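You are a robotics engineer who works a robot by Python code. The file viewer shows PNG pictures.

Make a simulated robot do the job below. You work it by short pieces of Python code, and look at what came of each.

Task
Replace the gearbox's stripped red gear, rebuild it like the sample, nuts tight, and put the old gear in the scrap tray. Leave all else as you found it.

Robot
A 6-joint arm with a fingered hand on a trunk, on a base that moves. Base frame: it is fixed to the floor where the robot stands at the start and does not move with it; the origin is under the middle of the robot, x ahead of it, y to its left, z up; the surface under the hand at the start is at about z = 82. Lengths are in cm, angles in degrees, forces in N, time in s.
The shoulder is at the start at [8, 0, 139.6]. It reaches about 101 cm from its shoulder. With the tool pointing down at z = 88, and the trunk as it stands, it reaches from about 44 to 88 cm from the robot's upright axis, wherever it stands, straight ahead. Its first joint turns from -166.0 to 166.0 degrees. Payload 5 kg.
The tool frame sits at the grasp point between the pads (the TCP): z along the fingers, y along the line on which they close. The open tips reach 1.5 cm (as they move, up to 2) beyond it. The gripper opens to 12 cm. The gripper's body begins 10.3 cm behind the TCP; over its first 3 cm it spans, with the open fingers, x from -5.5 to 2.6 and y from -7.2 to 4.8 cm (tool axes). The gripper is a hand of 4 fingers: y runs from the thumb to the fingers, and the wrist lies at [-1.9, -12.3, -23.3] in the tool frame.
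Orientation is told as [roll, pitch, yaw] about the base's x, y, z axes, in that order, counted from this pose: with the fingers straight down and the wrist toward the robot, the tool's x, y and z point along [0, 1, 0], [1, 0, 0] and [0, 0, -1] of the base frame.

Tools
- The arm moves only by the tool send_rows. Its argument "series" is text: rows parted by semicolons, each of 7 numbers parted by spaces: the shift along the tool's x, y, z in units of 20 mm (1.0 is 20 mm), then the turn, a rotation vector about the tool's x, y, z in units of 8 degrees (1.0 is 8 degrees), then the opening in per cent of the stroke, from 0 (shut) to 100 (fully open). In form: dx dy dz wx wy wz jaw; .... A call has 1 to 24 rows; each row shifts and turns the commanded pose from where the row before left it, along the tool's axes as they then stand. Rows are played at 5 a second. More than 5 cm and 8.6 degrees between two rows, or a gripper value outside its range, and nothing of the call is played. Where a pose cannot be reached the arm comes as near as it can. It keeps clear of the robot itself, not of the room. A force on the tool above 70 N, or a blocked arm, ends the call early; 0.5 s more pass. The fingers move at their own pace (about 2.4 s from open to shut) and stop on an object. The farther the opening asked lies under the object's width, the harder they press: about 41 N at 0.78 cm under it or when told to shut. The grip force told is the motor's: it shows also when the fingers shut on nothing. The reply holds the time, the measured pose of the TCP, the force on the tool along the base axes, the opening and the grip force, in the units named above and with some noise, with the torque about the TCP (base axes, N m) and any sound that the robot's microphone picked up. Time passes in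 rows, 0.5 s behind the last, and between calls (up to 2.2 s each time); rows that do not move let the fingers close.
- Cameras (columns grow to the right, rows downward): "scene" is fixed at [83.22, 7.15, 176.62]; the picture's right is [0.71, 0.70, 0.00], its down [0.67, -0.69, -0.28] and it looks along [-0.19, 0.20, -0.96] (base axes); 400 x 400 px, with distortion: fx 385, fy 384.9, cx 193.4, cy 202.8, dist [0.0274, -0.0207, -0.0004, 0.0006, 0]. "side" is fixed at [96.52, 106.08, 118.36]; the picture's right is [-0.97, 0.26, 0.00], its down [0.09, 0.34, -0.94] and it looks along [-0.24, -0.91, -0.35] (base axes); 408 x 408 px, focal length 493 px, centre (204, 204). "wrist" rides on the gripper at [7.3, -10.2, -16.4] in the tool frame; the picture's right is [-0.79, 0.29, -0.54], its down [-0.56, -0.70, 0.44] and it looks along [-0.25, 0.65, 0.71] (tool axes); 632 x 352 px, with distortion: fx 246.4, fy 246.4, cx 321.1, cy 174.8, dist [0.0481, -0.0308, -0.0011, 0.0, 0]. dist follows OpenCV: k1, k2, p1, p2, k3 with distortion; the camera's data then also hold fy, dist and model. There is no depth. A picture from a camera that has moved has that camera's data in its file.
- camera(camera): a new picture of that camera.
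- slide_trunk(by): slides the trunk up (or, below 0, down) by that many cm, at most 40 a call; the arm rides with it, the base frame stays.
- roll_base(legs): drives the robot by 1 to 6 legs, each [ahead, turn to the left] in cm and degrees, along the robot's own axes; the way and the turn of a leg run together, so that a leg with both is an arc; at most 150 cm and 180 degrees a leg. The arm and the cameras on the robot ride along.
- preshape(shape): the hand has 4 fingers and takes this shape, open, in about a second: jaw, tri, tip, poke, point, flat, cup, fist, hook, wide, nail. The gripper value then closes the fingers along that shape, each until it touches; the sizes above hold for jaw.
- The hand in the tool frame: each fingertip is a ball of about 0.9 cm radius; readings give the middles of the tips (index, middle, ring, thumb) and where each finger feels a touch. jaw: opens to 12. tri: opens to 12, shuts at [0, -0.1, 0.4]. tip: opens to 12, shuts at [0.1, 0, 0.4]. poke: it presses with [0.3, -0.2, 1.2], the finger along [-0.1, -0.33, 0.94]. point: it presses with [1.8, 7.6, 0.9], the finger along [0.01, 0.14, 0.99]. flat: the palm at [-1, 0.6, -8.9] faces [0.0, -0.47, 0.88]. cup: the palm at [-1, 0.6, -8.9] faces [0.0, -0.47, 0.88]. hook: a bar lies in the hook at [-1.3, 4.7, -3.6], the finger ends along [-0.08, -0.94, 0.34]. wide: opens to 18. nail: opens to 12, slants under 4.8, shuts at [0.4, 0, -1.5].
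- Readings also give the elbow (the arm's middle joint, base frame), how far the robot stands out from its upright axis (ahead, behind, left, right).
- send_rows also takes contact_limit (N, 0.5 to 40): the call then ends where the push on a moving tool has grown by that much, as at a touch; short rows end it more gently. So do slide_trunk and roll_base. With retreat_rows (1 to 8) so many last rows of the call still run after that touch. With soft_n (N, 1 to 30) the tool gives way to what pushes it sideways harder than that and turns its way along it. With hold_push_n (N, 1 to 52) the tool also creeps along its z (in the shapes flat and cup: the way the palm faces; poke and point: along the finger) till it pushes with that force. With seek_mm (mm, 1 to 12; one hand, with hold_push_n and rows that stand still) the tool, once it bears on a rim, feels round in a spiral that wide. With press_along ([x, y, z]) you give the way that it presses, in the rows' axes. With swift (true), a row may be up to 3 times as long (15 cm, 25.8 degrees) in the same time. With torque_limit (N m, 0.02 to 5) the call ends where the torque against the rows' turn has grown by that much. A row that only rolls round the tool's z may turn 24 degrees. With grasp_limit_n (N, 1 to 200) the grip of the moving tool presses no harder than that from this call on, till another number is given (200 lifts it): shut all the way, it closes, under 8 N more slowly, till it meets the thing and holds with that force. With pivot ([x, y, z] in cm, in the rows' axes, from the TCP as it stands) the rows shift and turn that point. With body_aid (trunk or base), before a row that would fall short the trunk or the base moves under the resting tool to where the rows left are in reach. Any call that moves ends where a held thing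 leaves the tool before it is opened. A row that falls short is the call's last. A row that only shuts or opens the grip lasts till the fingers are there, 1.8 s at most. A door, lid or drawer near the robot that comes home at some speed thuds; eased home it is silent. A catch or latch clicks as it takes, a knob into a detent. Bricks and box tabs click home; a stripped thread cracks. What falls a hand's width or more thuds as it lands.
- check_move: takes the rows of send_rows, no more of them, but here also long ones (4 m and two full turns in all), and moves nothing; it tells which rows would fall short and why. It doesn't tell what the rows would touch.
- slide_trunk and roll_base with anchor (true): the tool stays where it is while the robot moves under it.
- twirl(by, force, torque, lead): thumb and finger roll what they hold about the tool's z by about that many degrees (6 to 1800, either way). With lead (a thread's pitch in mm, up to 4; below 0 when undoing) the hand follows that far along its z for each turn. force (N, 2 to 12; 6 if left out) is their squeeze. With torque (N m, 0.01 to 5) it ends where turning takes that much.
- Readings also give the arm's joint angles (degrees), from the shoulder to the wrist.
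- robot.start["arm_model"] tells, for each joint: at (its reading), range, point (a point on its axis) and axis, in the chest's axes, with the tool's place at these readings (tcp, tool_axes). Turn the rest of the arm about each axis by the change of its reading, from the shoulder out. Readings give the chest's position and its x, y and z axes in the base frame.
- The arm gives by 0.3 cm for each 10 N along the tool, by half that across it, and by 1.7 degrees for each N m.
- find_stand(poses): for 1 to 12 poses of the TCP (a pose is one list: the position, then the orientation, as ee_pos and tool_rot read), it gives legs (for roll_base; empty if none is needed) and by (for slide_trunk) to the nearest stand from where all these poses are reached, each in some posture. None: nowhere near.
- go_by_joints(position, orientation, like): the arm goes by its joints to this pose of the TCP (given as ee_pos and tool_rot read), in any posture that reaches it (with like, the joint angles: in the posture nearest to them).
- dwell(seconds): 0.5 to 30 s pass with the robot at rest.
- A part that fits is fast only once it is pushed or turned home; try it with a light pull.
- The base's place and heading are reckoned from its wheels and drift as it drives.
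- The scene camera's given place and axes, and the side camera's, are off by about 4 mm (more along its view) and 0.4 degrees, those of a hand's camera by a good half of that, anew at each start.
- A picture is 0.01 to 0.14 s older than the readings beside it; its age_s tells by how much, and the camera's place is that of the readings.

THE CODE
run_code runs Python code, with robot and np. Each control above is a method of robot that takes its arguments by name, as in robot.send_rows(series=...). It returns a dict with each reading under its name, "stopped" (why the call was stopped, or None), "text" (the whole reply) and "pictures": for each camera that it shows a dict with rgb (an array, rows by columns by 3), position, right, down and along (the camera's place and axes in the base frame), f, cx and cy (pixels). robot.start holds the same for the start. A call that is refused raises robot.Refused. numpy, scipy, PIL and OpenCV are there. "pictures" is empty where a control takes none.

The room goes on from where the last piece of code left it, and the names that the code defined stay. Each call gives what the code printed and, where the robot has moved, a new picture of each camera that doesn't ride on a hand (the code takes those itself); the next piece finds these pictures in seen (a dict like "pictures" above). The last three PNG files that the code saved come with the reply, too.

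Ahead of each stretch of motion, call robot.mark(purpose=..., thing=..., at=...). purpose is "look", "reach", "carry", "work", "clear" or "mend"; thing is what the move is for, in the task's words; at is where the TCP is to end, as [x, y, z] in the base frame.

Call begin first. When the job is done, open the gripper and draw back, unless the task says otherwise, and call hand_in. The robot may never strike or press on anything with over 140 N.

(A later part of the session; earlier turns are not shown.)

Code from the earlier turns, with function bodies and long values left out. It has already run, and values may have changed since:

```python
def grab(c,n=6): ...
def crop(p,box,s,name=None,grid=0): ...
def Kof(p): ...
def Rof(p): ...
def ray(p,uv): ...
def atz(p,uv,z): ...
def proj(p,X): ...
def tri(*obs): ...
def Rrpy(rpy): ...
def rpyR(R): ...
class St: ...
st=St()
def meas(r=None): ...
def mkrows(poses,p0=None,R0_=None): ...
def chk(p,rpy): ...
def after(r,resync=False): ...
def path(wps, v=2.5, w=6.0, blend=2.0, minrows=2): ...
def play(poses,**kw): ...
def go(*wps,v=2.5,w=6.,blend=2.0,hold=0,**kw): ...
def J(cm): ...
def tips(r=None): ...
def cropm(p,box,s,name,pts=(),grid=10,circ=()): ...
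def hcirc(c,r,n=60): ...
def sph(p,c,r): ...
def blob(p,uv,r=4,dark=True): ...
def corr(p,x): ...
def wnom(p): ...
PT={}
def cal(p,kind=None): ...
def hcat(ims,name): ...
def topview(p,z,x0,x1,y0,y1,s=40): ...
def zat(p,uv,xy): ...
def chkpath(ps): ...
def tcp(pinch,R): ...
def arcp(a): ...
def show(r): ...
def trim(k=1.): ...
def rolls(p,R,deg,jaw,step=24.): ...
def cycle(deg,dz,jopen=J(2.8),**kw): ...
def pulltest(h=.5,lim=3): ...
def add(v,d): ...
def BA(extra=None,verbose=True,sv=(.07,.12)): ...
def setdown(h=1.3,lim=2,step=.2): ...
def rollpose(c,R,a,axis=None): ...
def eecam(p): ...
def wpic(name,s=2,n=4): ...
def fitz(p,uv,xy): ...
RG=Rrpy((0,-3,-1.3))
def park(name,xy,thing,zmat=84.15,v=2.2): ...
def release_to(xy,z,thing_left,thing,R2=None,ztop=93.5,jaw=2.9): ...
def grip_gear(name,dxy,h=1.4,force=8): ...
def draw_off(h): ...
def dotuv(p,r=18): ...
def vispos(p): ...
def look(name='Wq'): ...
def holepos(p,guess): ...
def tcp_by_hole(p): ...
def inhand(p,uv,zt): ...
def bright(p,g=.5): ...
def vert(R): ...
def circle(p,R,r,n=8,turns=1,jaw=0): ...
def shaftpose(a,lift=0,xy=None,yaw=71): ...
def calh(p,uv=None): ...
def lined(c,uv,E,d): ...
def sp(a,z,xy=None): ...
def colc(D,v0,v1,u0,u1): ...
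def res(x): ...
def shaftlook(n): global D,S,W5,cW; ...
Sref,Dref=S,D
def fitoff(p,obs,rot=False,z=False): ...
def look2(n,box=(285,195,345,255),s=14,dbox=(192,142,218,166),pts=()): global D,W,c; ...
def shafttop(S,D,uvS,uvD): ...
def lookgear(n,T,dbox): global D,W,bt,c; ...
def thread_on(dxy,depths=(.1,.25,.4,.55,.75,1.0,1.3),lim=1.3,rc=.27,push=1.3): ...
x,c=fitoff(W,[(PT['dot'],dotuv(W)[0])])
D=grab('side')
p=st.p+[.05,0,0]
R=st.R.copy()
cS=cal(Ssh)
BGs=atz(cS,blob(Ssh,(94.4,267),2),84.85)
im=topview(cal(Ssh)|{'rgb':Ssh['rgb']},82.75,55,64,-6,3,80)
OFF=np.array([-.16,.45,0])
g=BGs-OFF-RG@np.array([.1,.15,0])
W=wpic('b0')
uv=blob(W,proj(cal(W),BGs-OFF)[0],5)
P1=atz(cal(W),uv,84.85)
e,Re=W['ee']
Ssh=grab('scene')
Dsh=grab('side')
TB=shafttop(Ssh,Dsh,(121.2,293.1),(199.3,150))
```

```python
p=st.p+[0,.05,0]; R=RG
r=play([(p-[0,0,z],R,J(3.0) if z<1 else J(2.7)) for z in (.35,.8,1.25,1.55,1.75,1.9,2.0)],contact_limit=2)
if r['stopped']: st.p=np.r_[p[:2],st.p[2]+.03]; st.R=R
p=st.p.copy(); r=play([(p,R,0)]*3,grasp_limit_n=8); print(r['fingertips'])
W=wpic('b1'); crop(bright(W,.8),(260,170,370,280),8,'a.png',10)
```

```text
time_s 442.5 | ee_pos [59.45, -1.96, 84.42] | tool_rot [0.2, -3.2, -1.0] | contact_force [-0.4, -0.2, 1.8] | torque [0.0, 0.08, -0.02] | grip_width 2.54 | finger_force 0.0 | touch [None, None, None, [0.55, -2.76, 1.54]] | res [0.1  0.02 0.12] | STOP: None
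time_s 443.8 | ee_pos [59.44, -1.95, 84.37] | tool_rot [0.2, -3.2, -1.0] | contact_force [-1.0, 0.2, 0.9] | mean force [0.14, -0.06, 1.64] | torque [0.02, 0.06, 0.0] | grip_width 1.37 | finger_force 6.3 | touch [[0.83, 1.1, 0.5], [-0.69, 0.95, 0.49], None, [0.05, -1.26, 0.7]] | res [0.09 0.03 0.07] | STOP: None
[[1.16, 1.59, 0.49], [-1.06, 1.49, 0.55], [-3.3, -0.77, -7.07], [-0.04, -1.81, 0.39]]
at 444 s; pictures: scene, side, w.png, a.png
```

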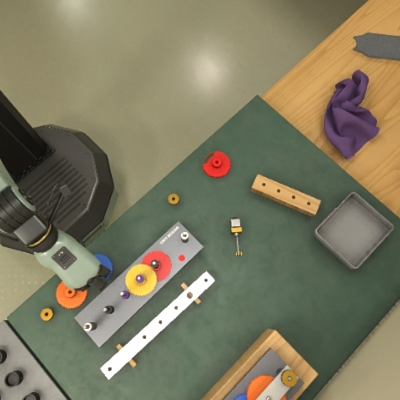

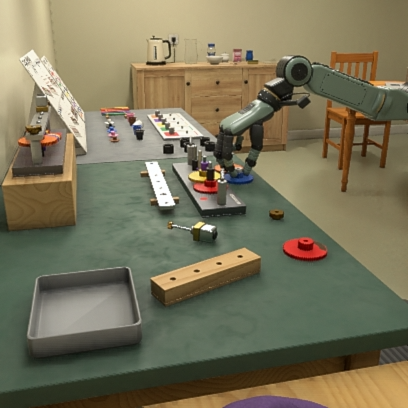

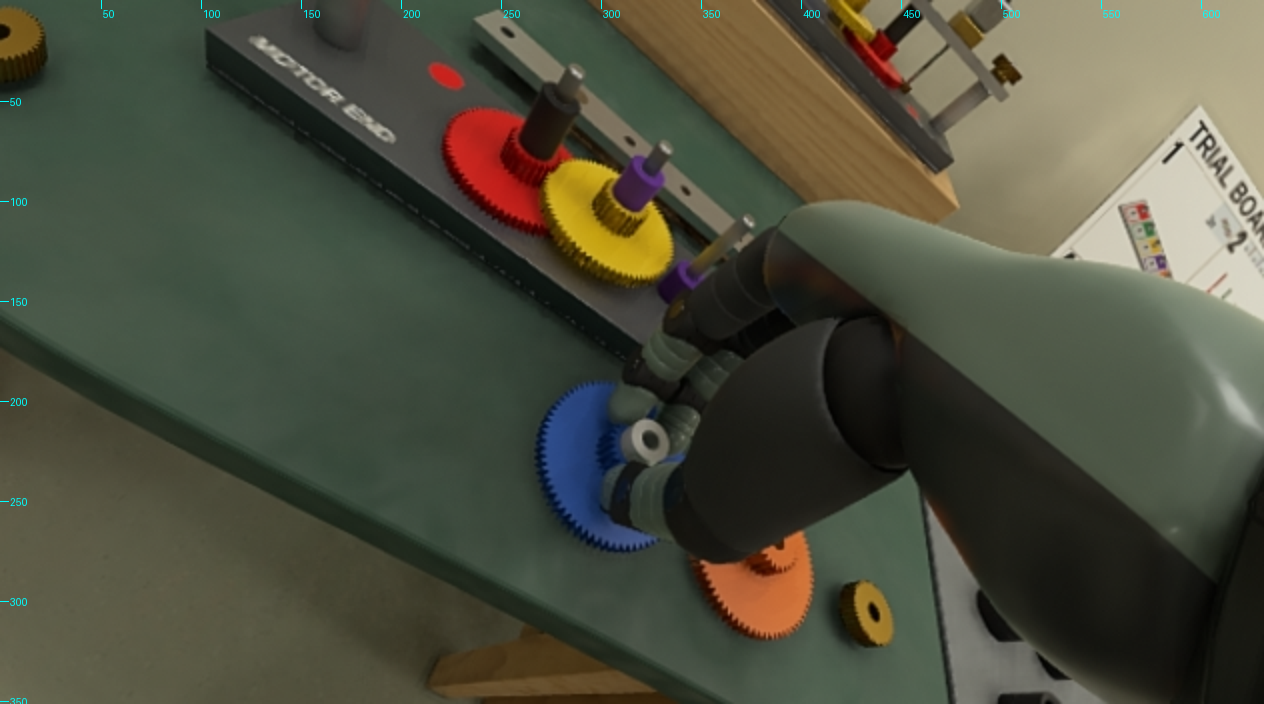

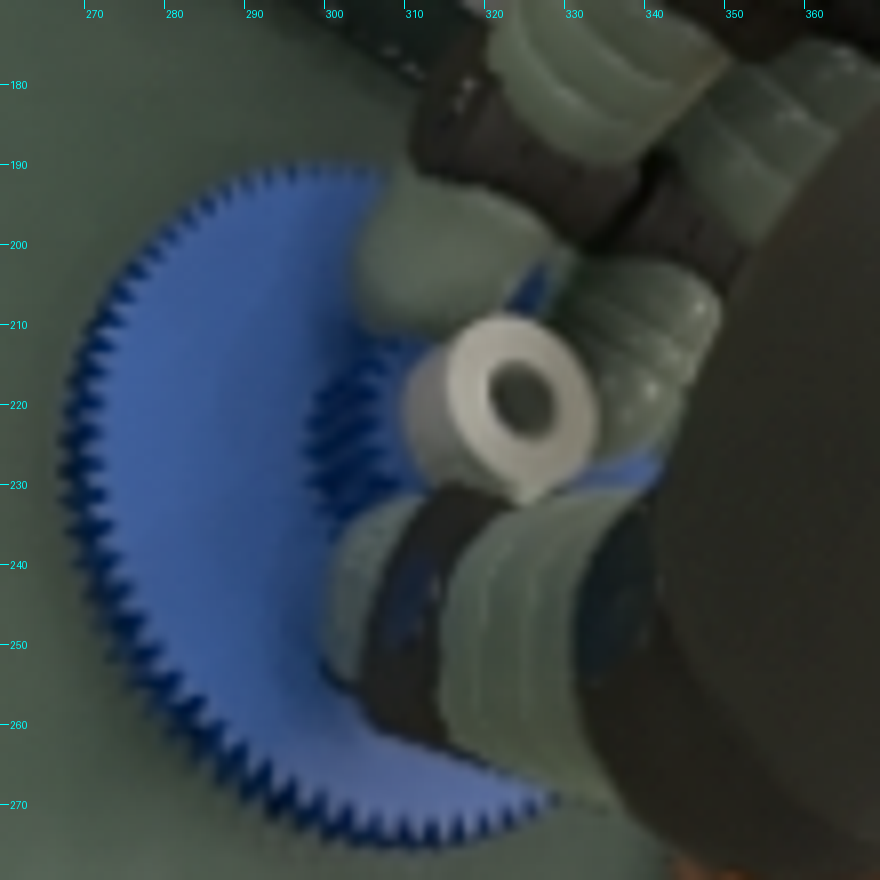

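```python
uvb=blob(W,(324.7,219.4),5); bore_t=inhand(W,uvb,-.48); print(uvb,bore_t, 'hub ref',inhand(W,(318.4,222.3),.42))
R=RG; p=st.p.copy(); q=np.r_[(TB-OFF-R@bore_t)[:2],92.65]
robot.mark(purpose='carry',thing='blue gear with its grey spacer',at=[float(q[0]),float(q[1]),88.1])
r=go((p+[0,0,1.2],R,0),(p+[.8,.2,7.4],R,0),((p[0]+4.5,q[1],93.8),R,0),((q[0],q[1],93.5),R,0),(q,R,0),v=1.5,blend=1.3)
def lookgear2(n,T,dbox,uv0,zt,zb):
    global W,D,c,bt
    W=wpic(n); D=grab('side'); x,c=fitoff(W,[(PT['dot'],dotuv(W)[0])]); x=x[:3]
    uv=blob(W,uv0,5); bt=inhand(W,uv,zt); e,Re=W['ee']; B=e+x+Re@bt; print('bore',uv,B.round(2),'err',(T-B).round(2)[:2],'side pred',proj(cal(D),B-[0,0,zb]).round(1))
    cropm(c|{'rgb':bright(W,.8)['rgb']},(240,170,370,290),7,'a.png',pts=[np.r_[T[:2],z] for z in (84,85.8,90.1)],grid=10)
    crop(D,dbox,20,'d.png',5); return x,B
x,B=lookgear2('b2',TB,(175,130,225,170),uvb,-.48,2.4)
```

```text
(np.float64(324.95), np.float64(219.72)) [ 0.03928094  0.20764338 -0.48      ] hub ref [0.10897763 0.24226376 0.42      ]
time_s 447.0 | ee_pos [69.21, -1.04, 92.71] | tool_rot [0.2, -3.1, -1.1] | contact_force [0.2, 0.7, 0.4] | torque [0.0, 0.03, -0.01] | grip_width 1.3 | finger_force 7.5 | touch [[0.76, 1.03, 0.51], [-0.74, 0.96, 0.33], None, [-0.01, -1.0, 0.4]] | res [0.01 0.01 0.06] | STOP: None
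off [-0.23  0.48 -0.    0.  ] res [ 0. -0. -0.  0.]
bore (np.float64(324.74), np.float64(219.8)) [69.22 -0.54 93.17] err [ 0.   -0.02] side pred [[199.2 147.4]]
at 447 s; pictures: scene, side, w.png, a.png, d.png
```

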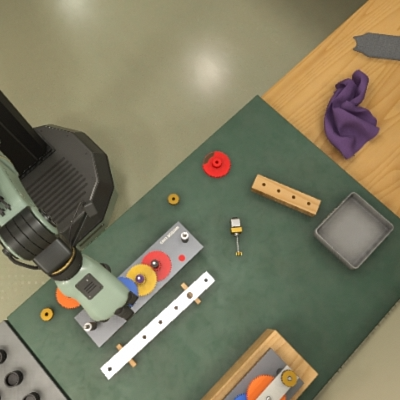

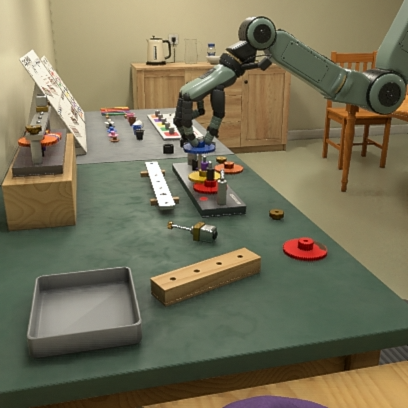

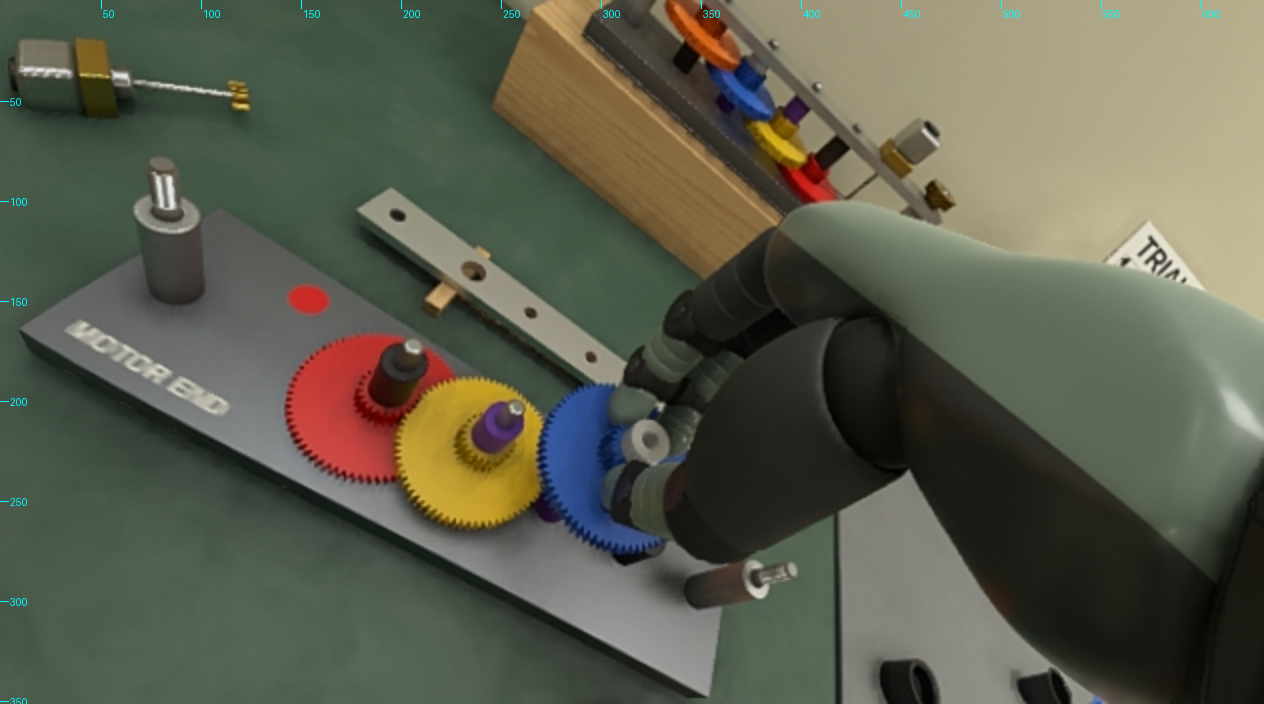

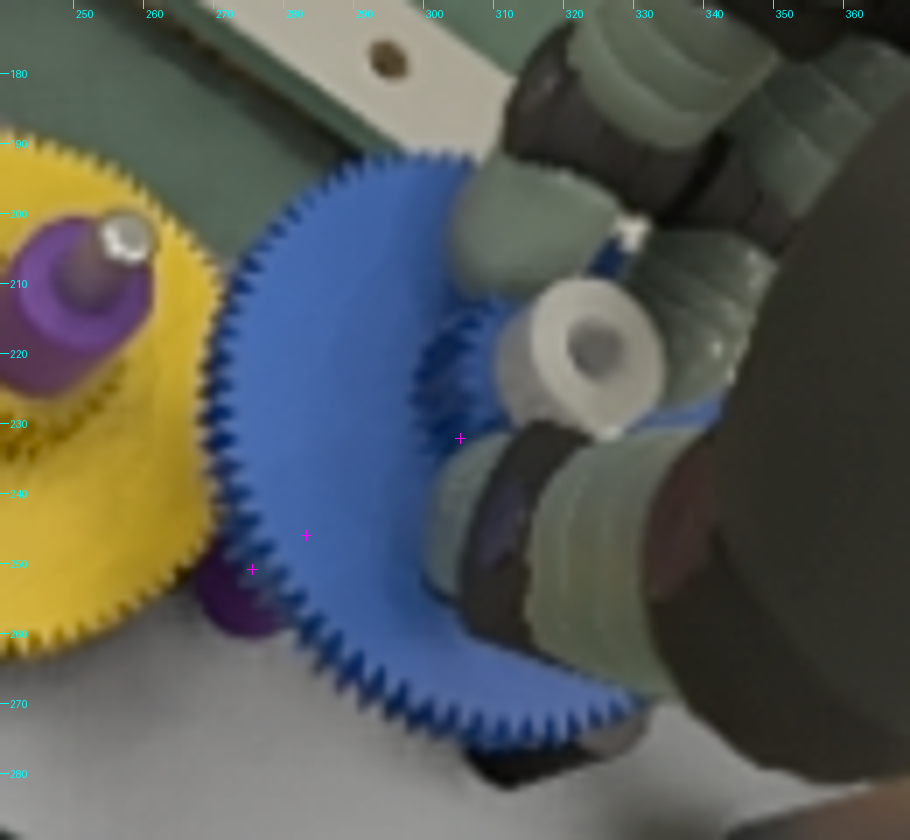

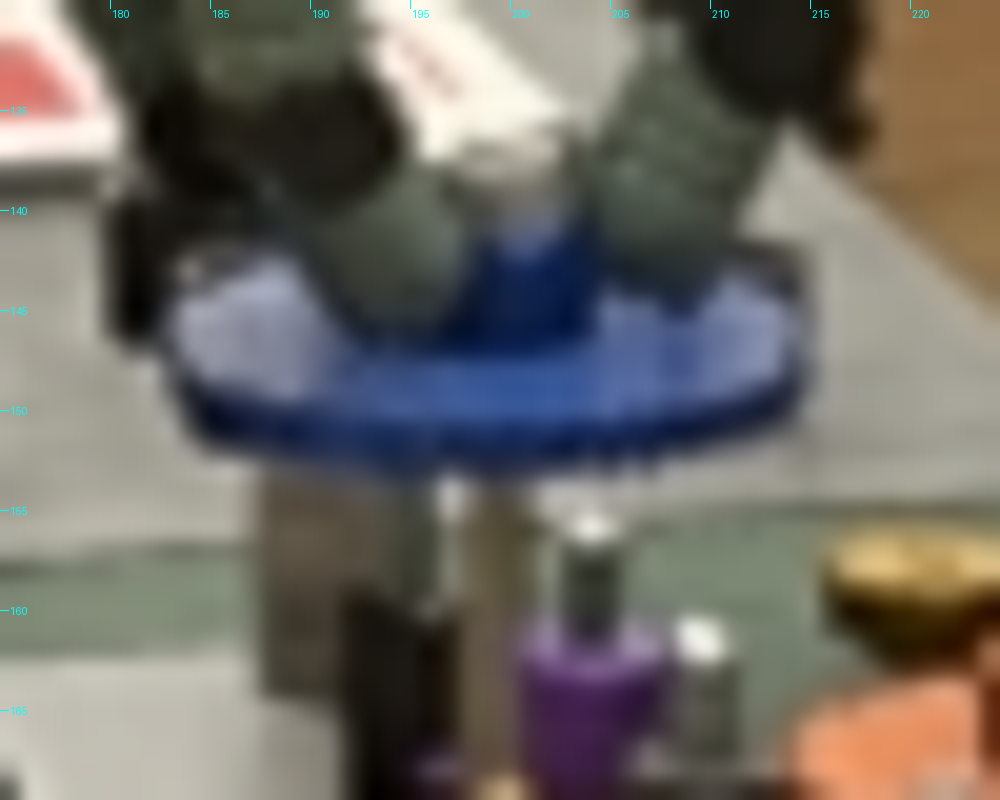

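```python
r=thread_on((-.03,-.03),depths=(.1,.25,.4,.55,.75,1.05,1.4,1.75,2.05,2.3,2.5,2.75))
x,B=lookgear2('b3',TB,(175,135,225,175),uvb,-.48,2.4)
```

```text
time_s 448.2 | ee_pos [69.06, -1.06, 92.41] | tool_rot [0.3, -3.3, -1.1] | contact_force [-1.0, 0.1, 1.2] | torque [-0.01, 0.0, 0.01] | grip_width 1.3 | finger_force 8.3 | touch [[0.65, 0.95, 0.55], [-0.81, 0.92, 0.33], None, [-0.06, -1.12, 0.48]] | res [0. 0. 0.] | STOP: stopped in row 4: the force on the tool changed by as much as was asked; the commanded pose now lies on the row's line, as far along as the tool got
time_s 452.0 | ee_pos [69.03, -1.14, 91.69] | tool_rot [0.3, -3.3, -1.1] | contact_force [-0.2, 0.6, -1.0] | mean force [0.21, -0.45, -0.58] | torque [-0.02, 0.0, -0.02] | grip_width 1.28 | finger_force 8.0 | touch [[0.69, 1.01, 0.47], [-0.69, 0.86, 0.41], None, [-0.04, -1.01, 0.41]] | res [0. 0. 0.] | STOP: None
off [-0.15  0.47 -0.    0.  ] res [ 0.  0. -0.  0.]
bore (np.float64(324.86), np.float64(219.62)) [69.1  -0.62 92.17] err [0.12 0.06] side pred [[199.6 151.5]]
at 452 s; pictures: scene, side, w.png, a.png, d.png
```

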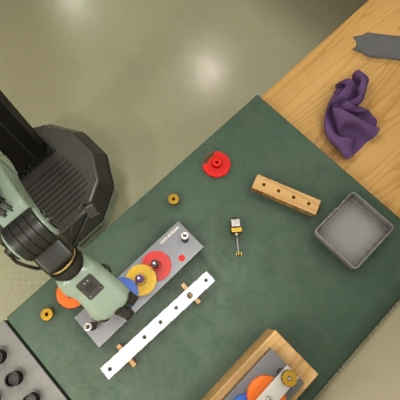

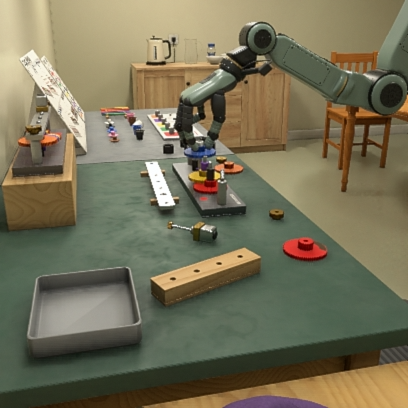

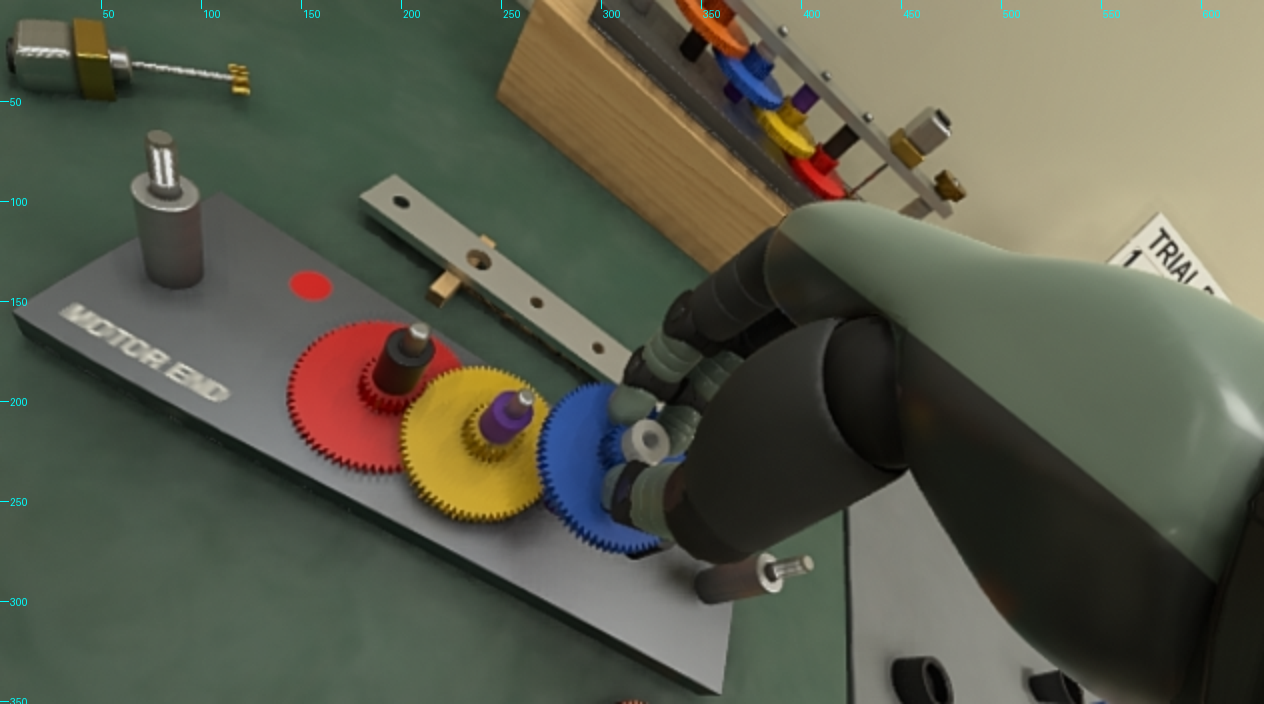

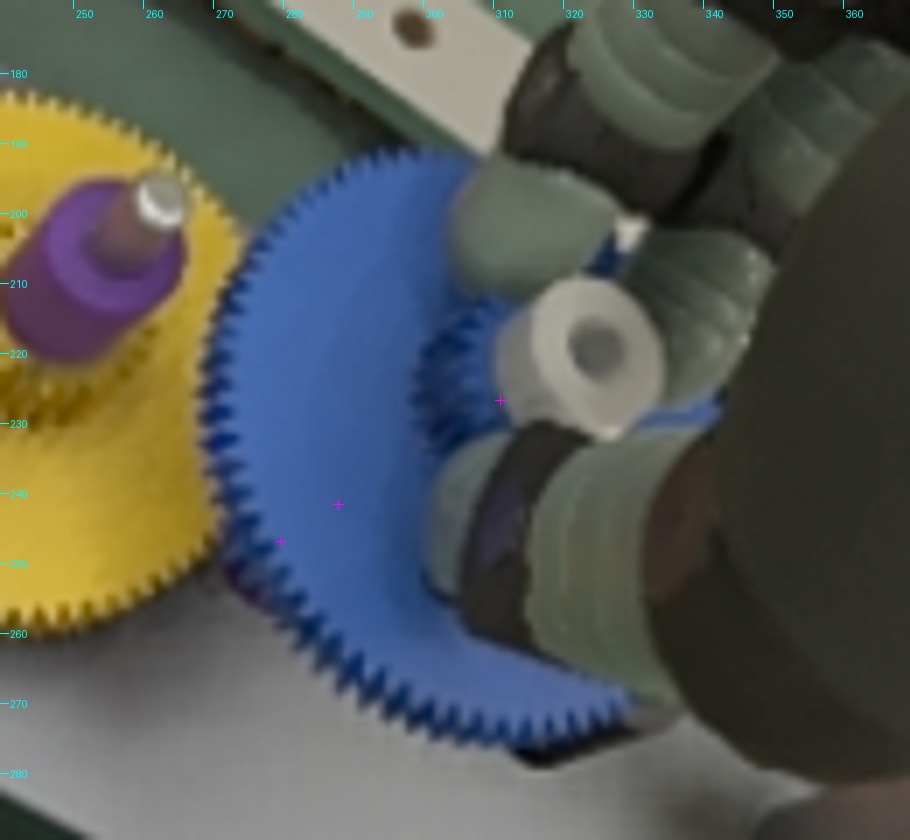

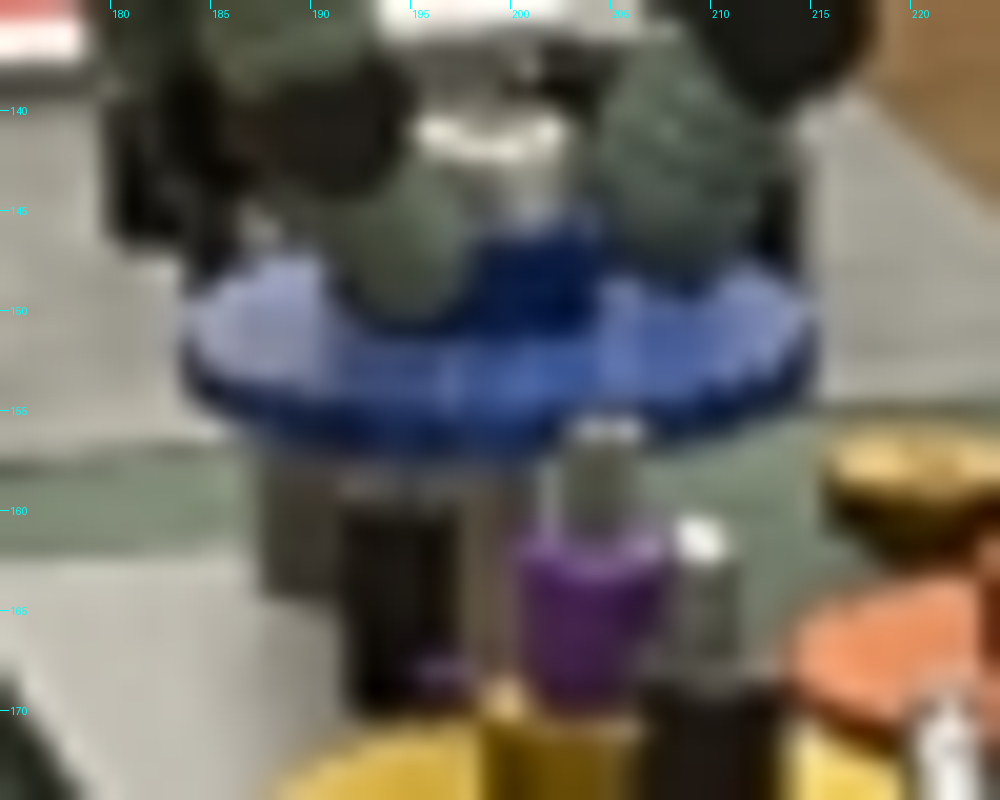

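```python
p=st.p+[.06,.03,0]; R=RG
r=play([(np.r_[p[:2],z],R,0) for z in (91.4,91.0,90.7,90.5,90.3,90.1,89.95)],contact_limit=2)
x,B=lookgear2('b4',TB,(175,135,225,175),uvb,-.48,2.4)
```

```text
time_s 453.7 | ee_pos [69.18, -1.06, 89.96] | tool_rot [0.3, -3.3, -1.1] | contact_force [1.0, -0.4, -0.6] | torque [0.01, 0.0, 0.02] | grip_width 1.28 | finger_force 8.0 | touch [[0.64, 0.96, 0.5], [-0.73, 0.91, 0.32], None, [-0.07, -0.96, 0.37]] | res [-0.05 -0.01  0.01] | STOP: None
off [-0.26  0.5   0.    0.  ] res [0. 0. 0. 0.]
bore (np.float64(324.78), np.float64(219.85)) [69.1  -0.56 90.49] err [ 0.12 -0.  ] side pred [[199.7 158.6]]
at 454 s; pictures: scene, side, w.png, a.png, d.png
```

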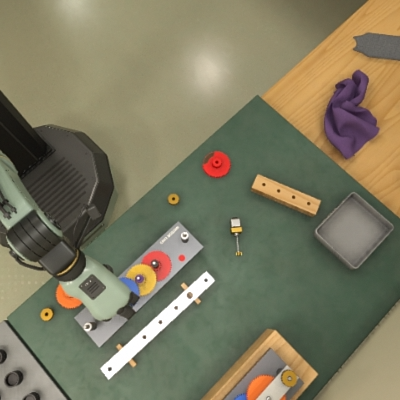

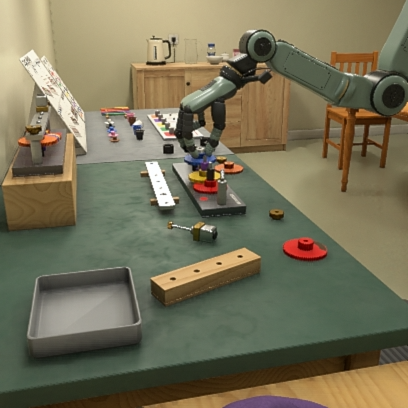

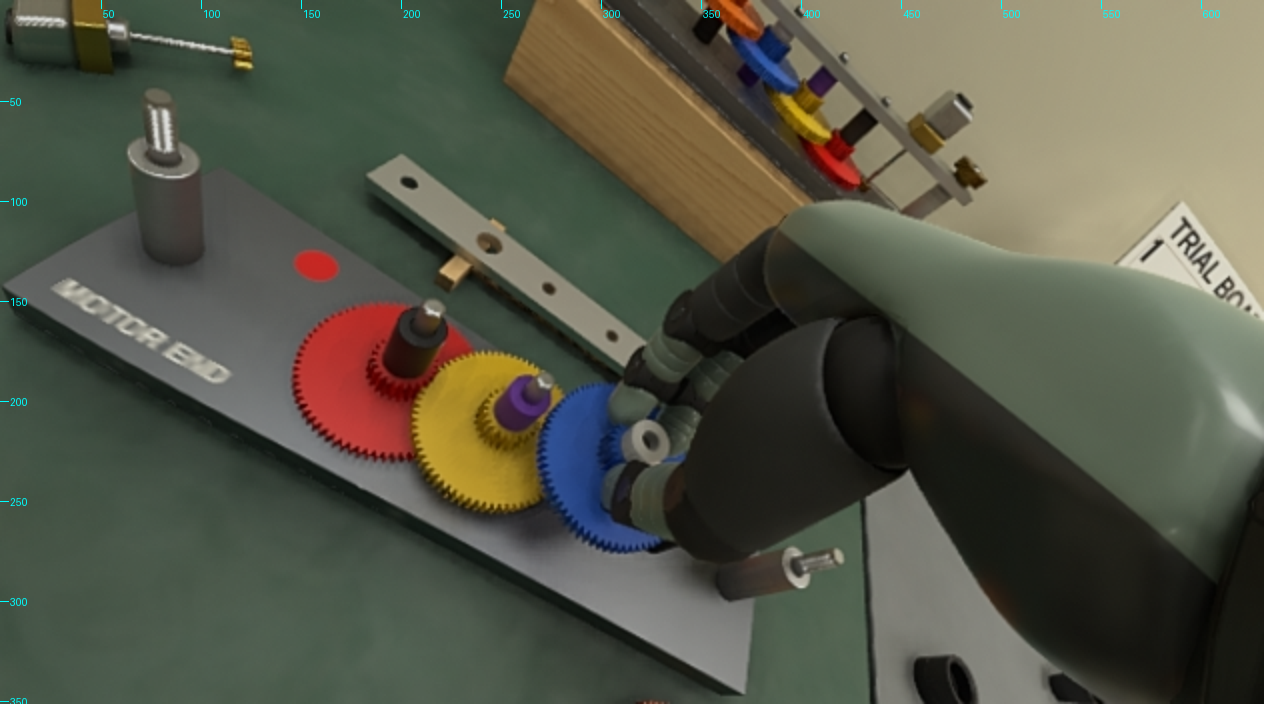

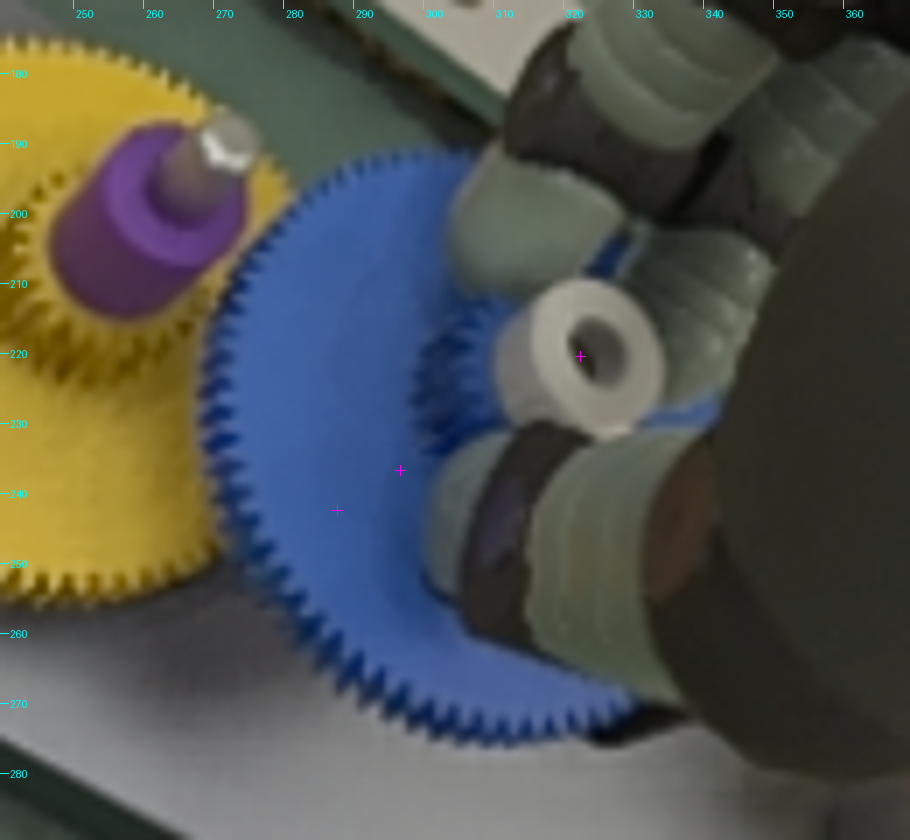

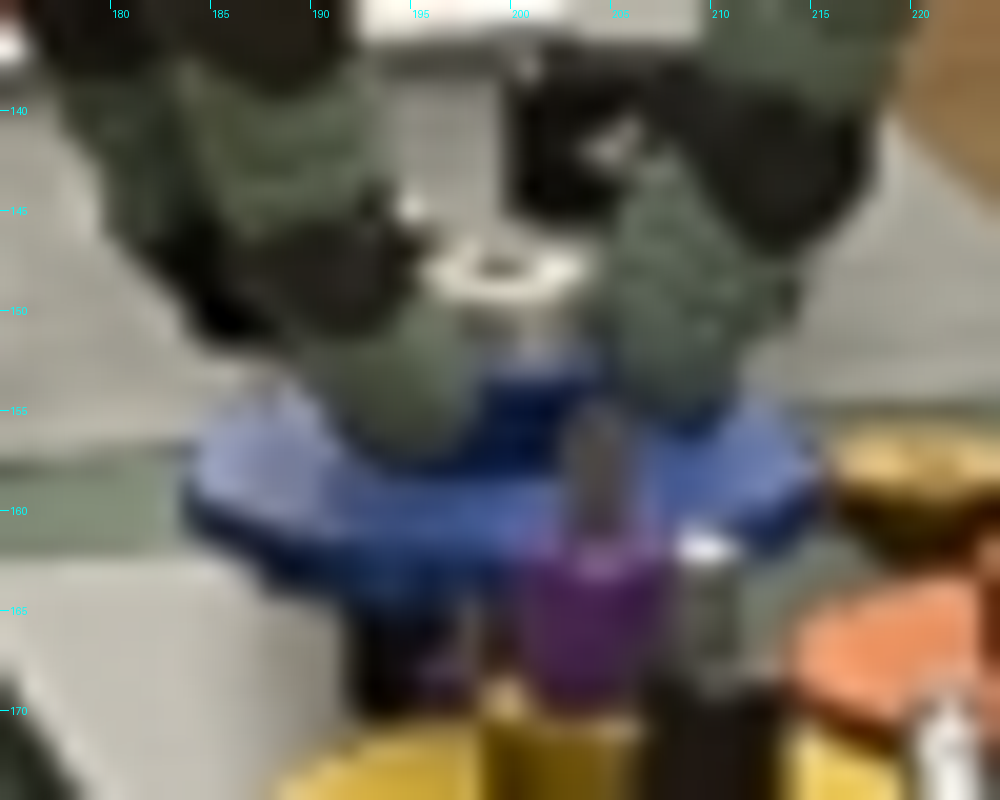

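```python
p=st.p+[.03,0,0]; R=RG
r=play([(np.r_[p[:2],z],R,0) for z in (89.65,89.3,89.0,88.75,88.5,88.3,88.1,87.9,87.75)],contact_limit=2)
x,B=lookgear2('b5',TB,(175,145,225,185),uvb,-.48,2.4)
```

```text
time_s 455.9 | ee_pos [69.07, -1.1, 88.14] | tool_rot [0.3, -3.3, -1.1] | contact_force [0.6, 0.0, 0.2] | torque [0.02, 0.0, 0.01] | grip_width 1.35 | finger_force 8.7 | touch [[0.73, 1.03, 0.49], [-0.74, 0.88, 0.43], None, [0.01, -1.09, 0.47]] | res [0. 0. 0.] | STOP: stopped in row 8: the force on the tool changed by as much as was asked; the commanded pose now lies on the row's line, as far along as the tool got
off [-0.14  0.53 -0.    0.  ] res [-0.  0. -0.  0.]
bore (np.float64(325.26), np.float64(219.74)) [69.15 -0.65 88.62] err [0.07 0.09] side pred [[199.4 166.3]]
at 456 s; pictures: scene, side, w.png, a.png, d.png
```

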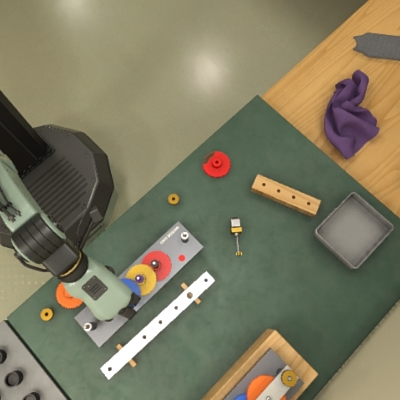

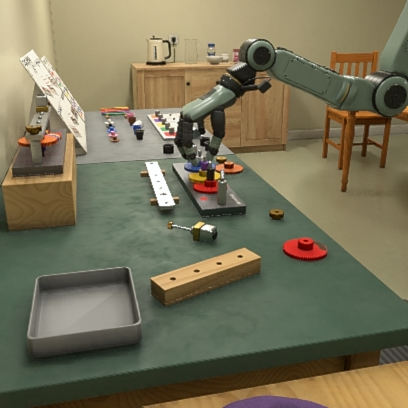

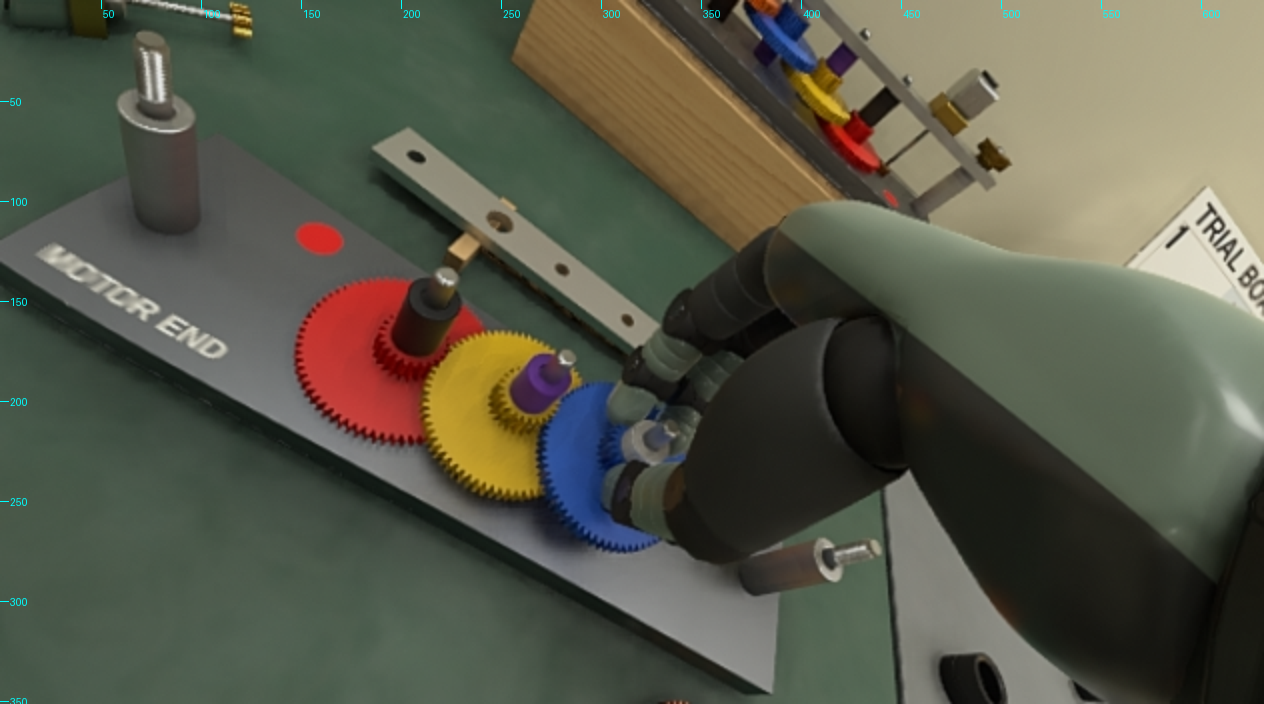

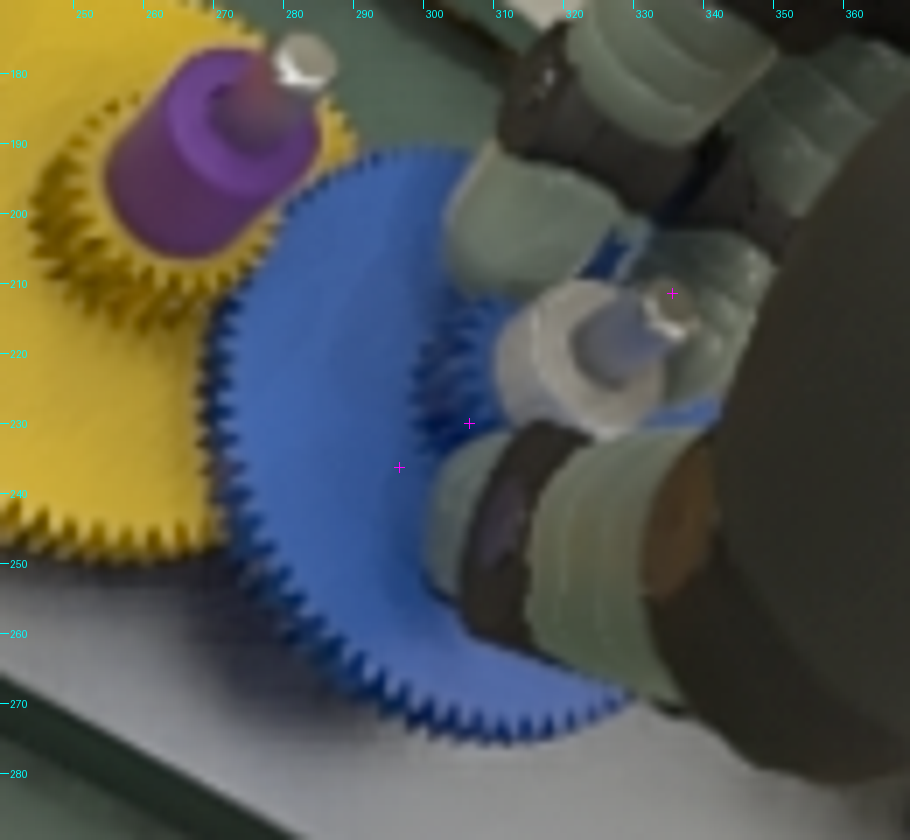

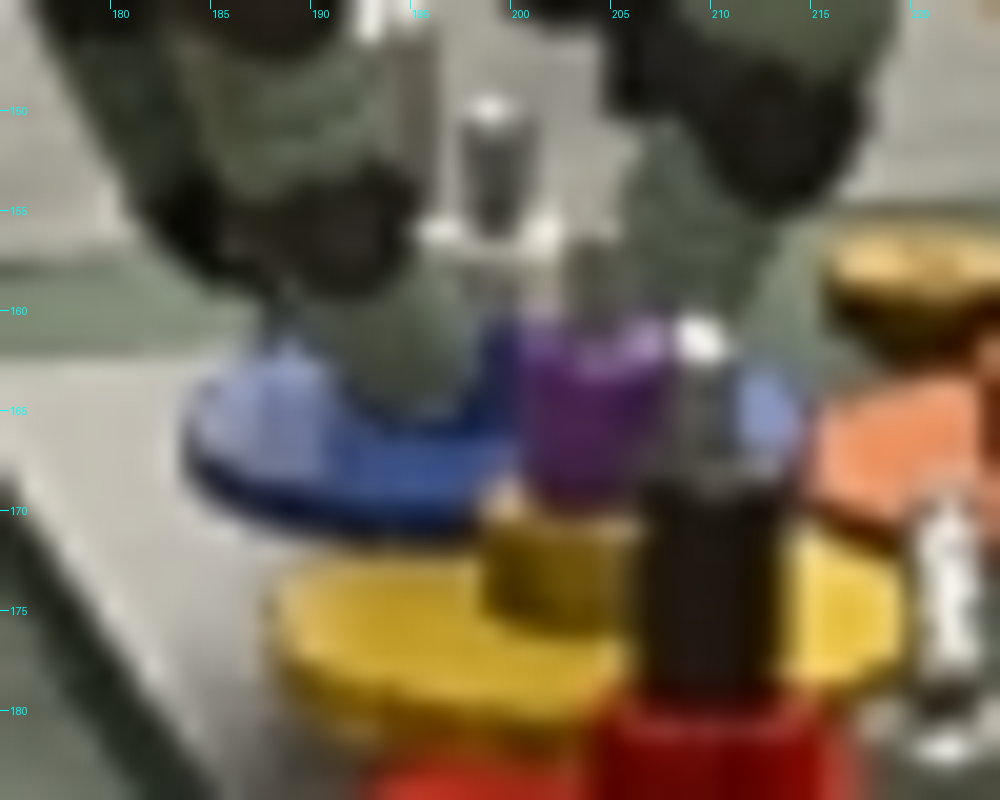

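```python
OFF=np.array([-.18,.52,0]); OG=atz(cal(Sref),blob(Sref,(69.5,291.7),2),83.95); print(OG); g=OG-OFF-RG@np.array([.1,.15,.3])
r=release_to(g[:2],85.7,'blue gear','orange gear',R2=RG,ztop=92.8,jaw=3.0)
W=wpic('o0'); uv=blob(W,proj(cal(W),OG-OFF)[0],5); P1=atz(cal(W),uv,83.95); e,Re=W['ee']; print(uv,P1,'in tool',Re.T@(P1-e))
crop(bright(W,.8),(260,170,370,280),8,'a.png',10)
Ssh=grab('scene'); Dsh=grab('side'); crop(Ssh,(80,245,175,340),10,'s.png',10)
TO=shafttop(Ssh,Dsh,(104.4,308.8),(194.6,145.2))
```

```text
[59.33536106 -9.41719876 83.95      ]
time_s 457.6 | ee_pos [69.08, -1.09, 88.14] | tool_rot [0.3, -3.3, -1.1] | contact_force [0.1, 0.2, 1.0] | torque [0.01, 0.01, 0.0] | grip_width 2.89 | finger_force 0.1 | touch [None, None, None, [0.45, -3.0, 1.6]] | res [0.01 0.01 0.03] | STOP: None
time_s 460.6 | ee_pos [59.7, -9.93, 85.77] | tool_rot [-0.4, -2.7, -1.4] | contact_force [0.6, 0.2, 1.1] | torque [-0.02, 0.0, 0.04] | grip_width 2.81 | finger_force 0.1 | res [0.35 0.1  0.07] | STOP: None
(np.float64(308.36), np.float64(232.77)) [59.43895744 -9.86759122 83.95      ] in tool [ 0.06277203 -0.31348986  1.78322412]
scene (np.float64(104.27), np.float64(309.06)) [69.09 -5.42 90.1 ] side pred [[194.6 145.2]] side seen (np.float64(193.96), np.float64(145.26))
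at 461 s; pictures: scene, side, w.png, a.png, s.png
```

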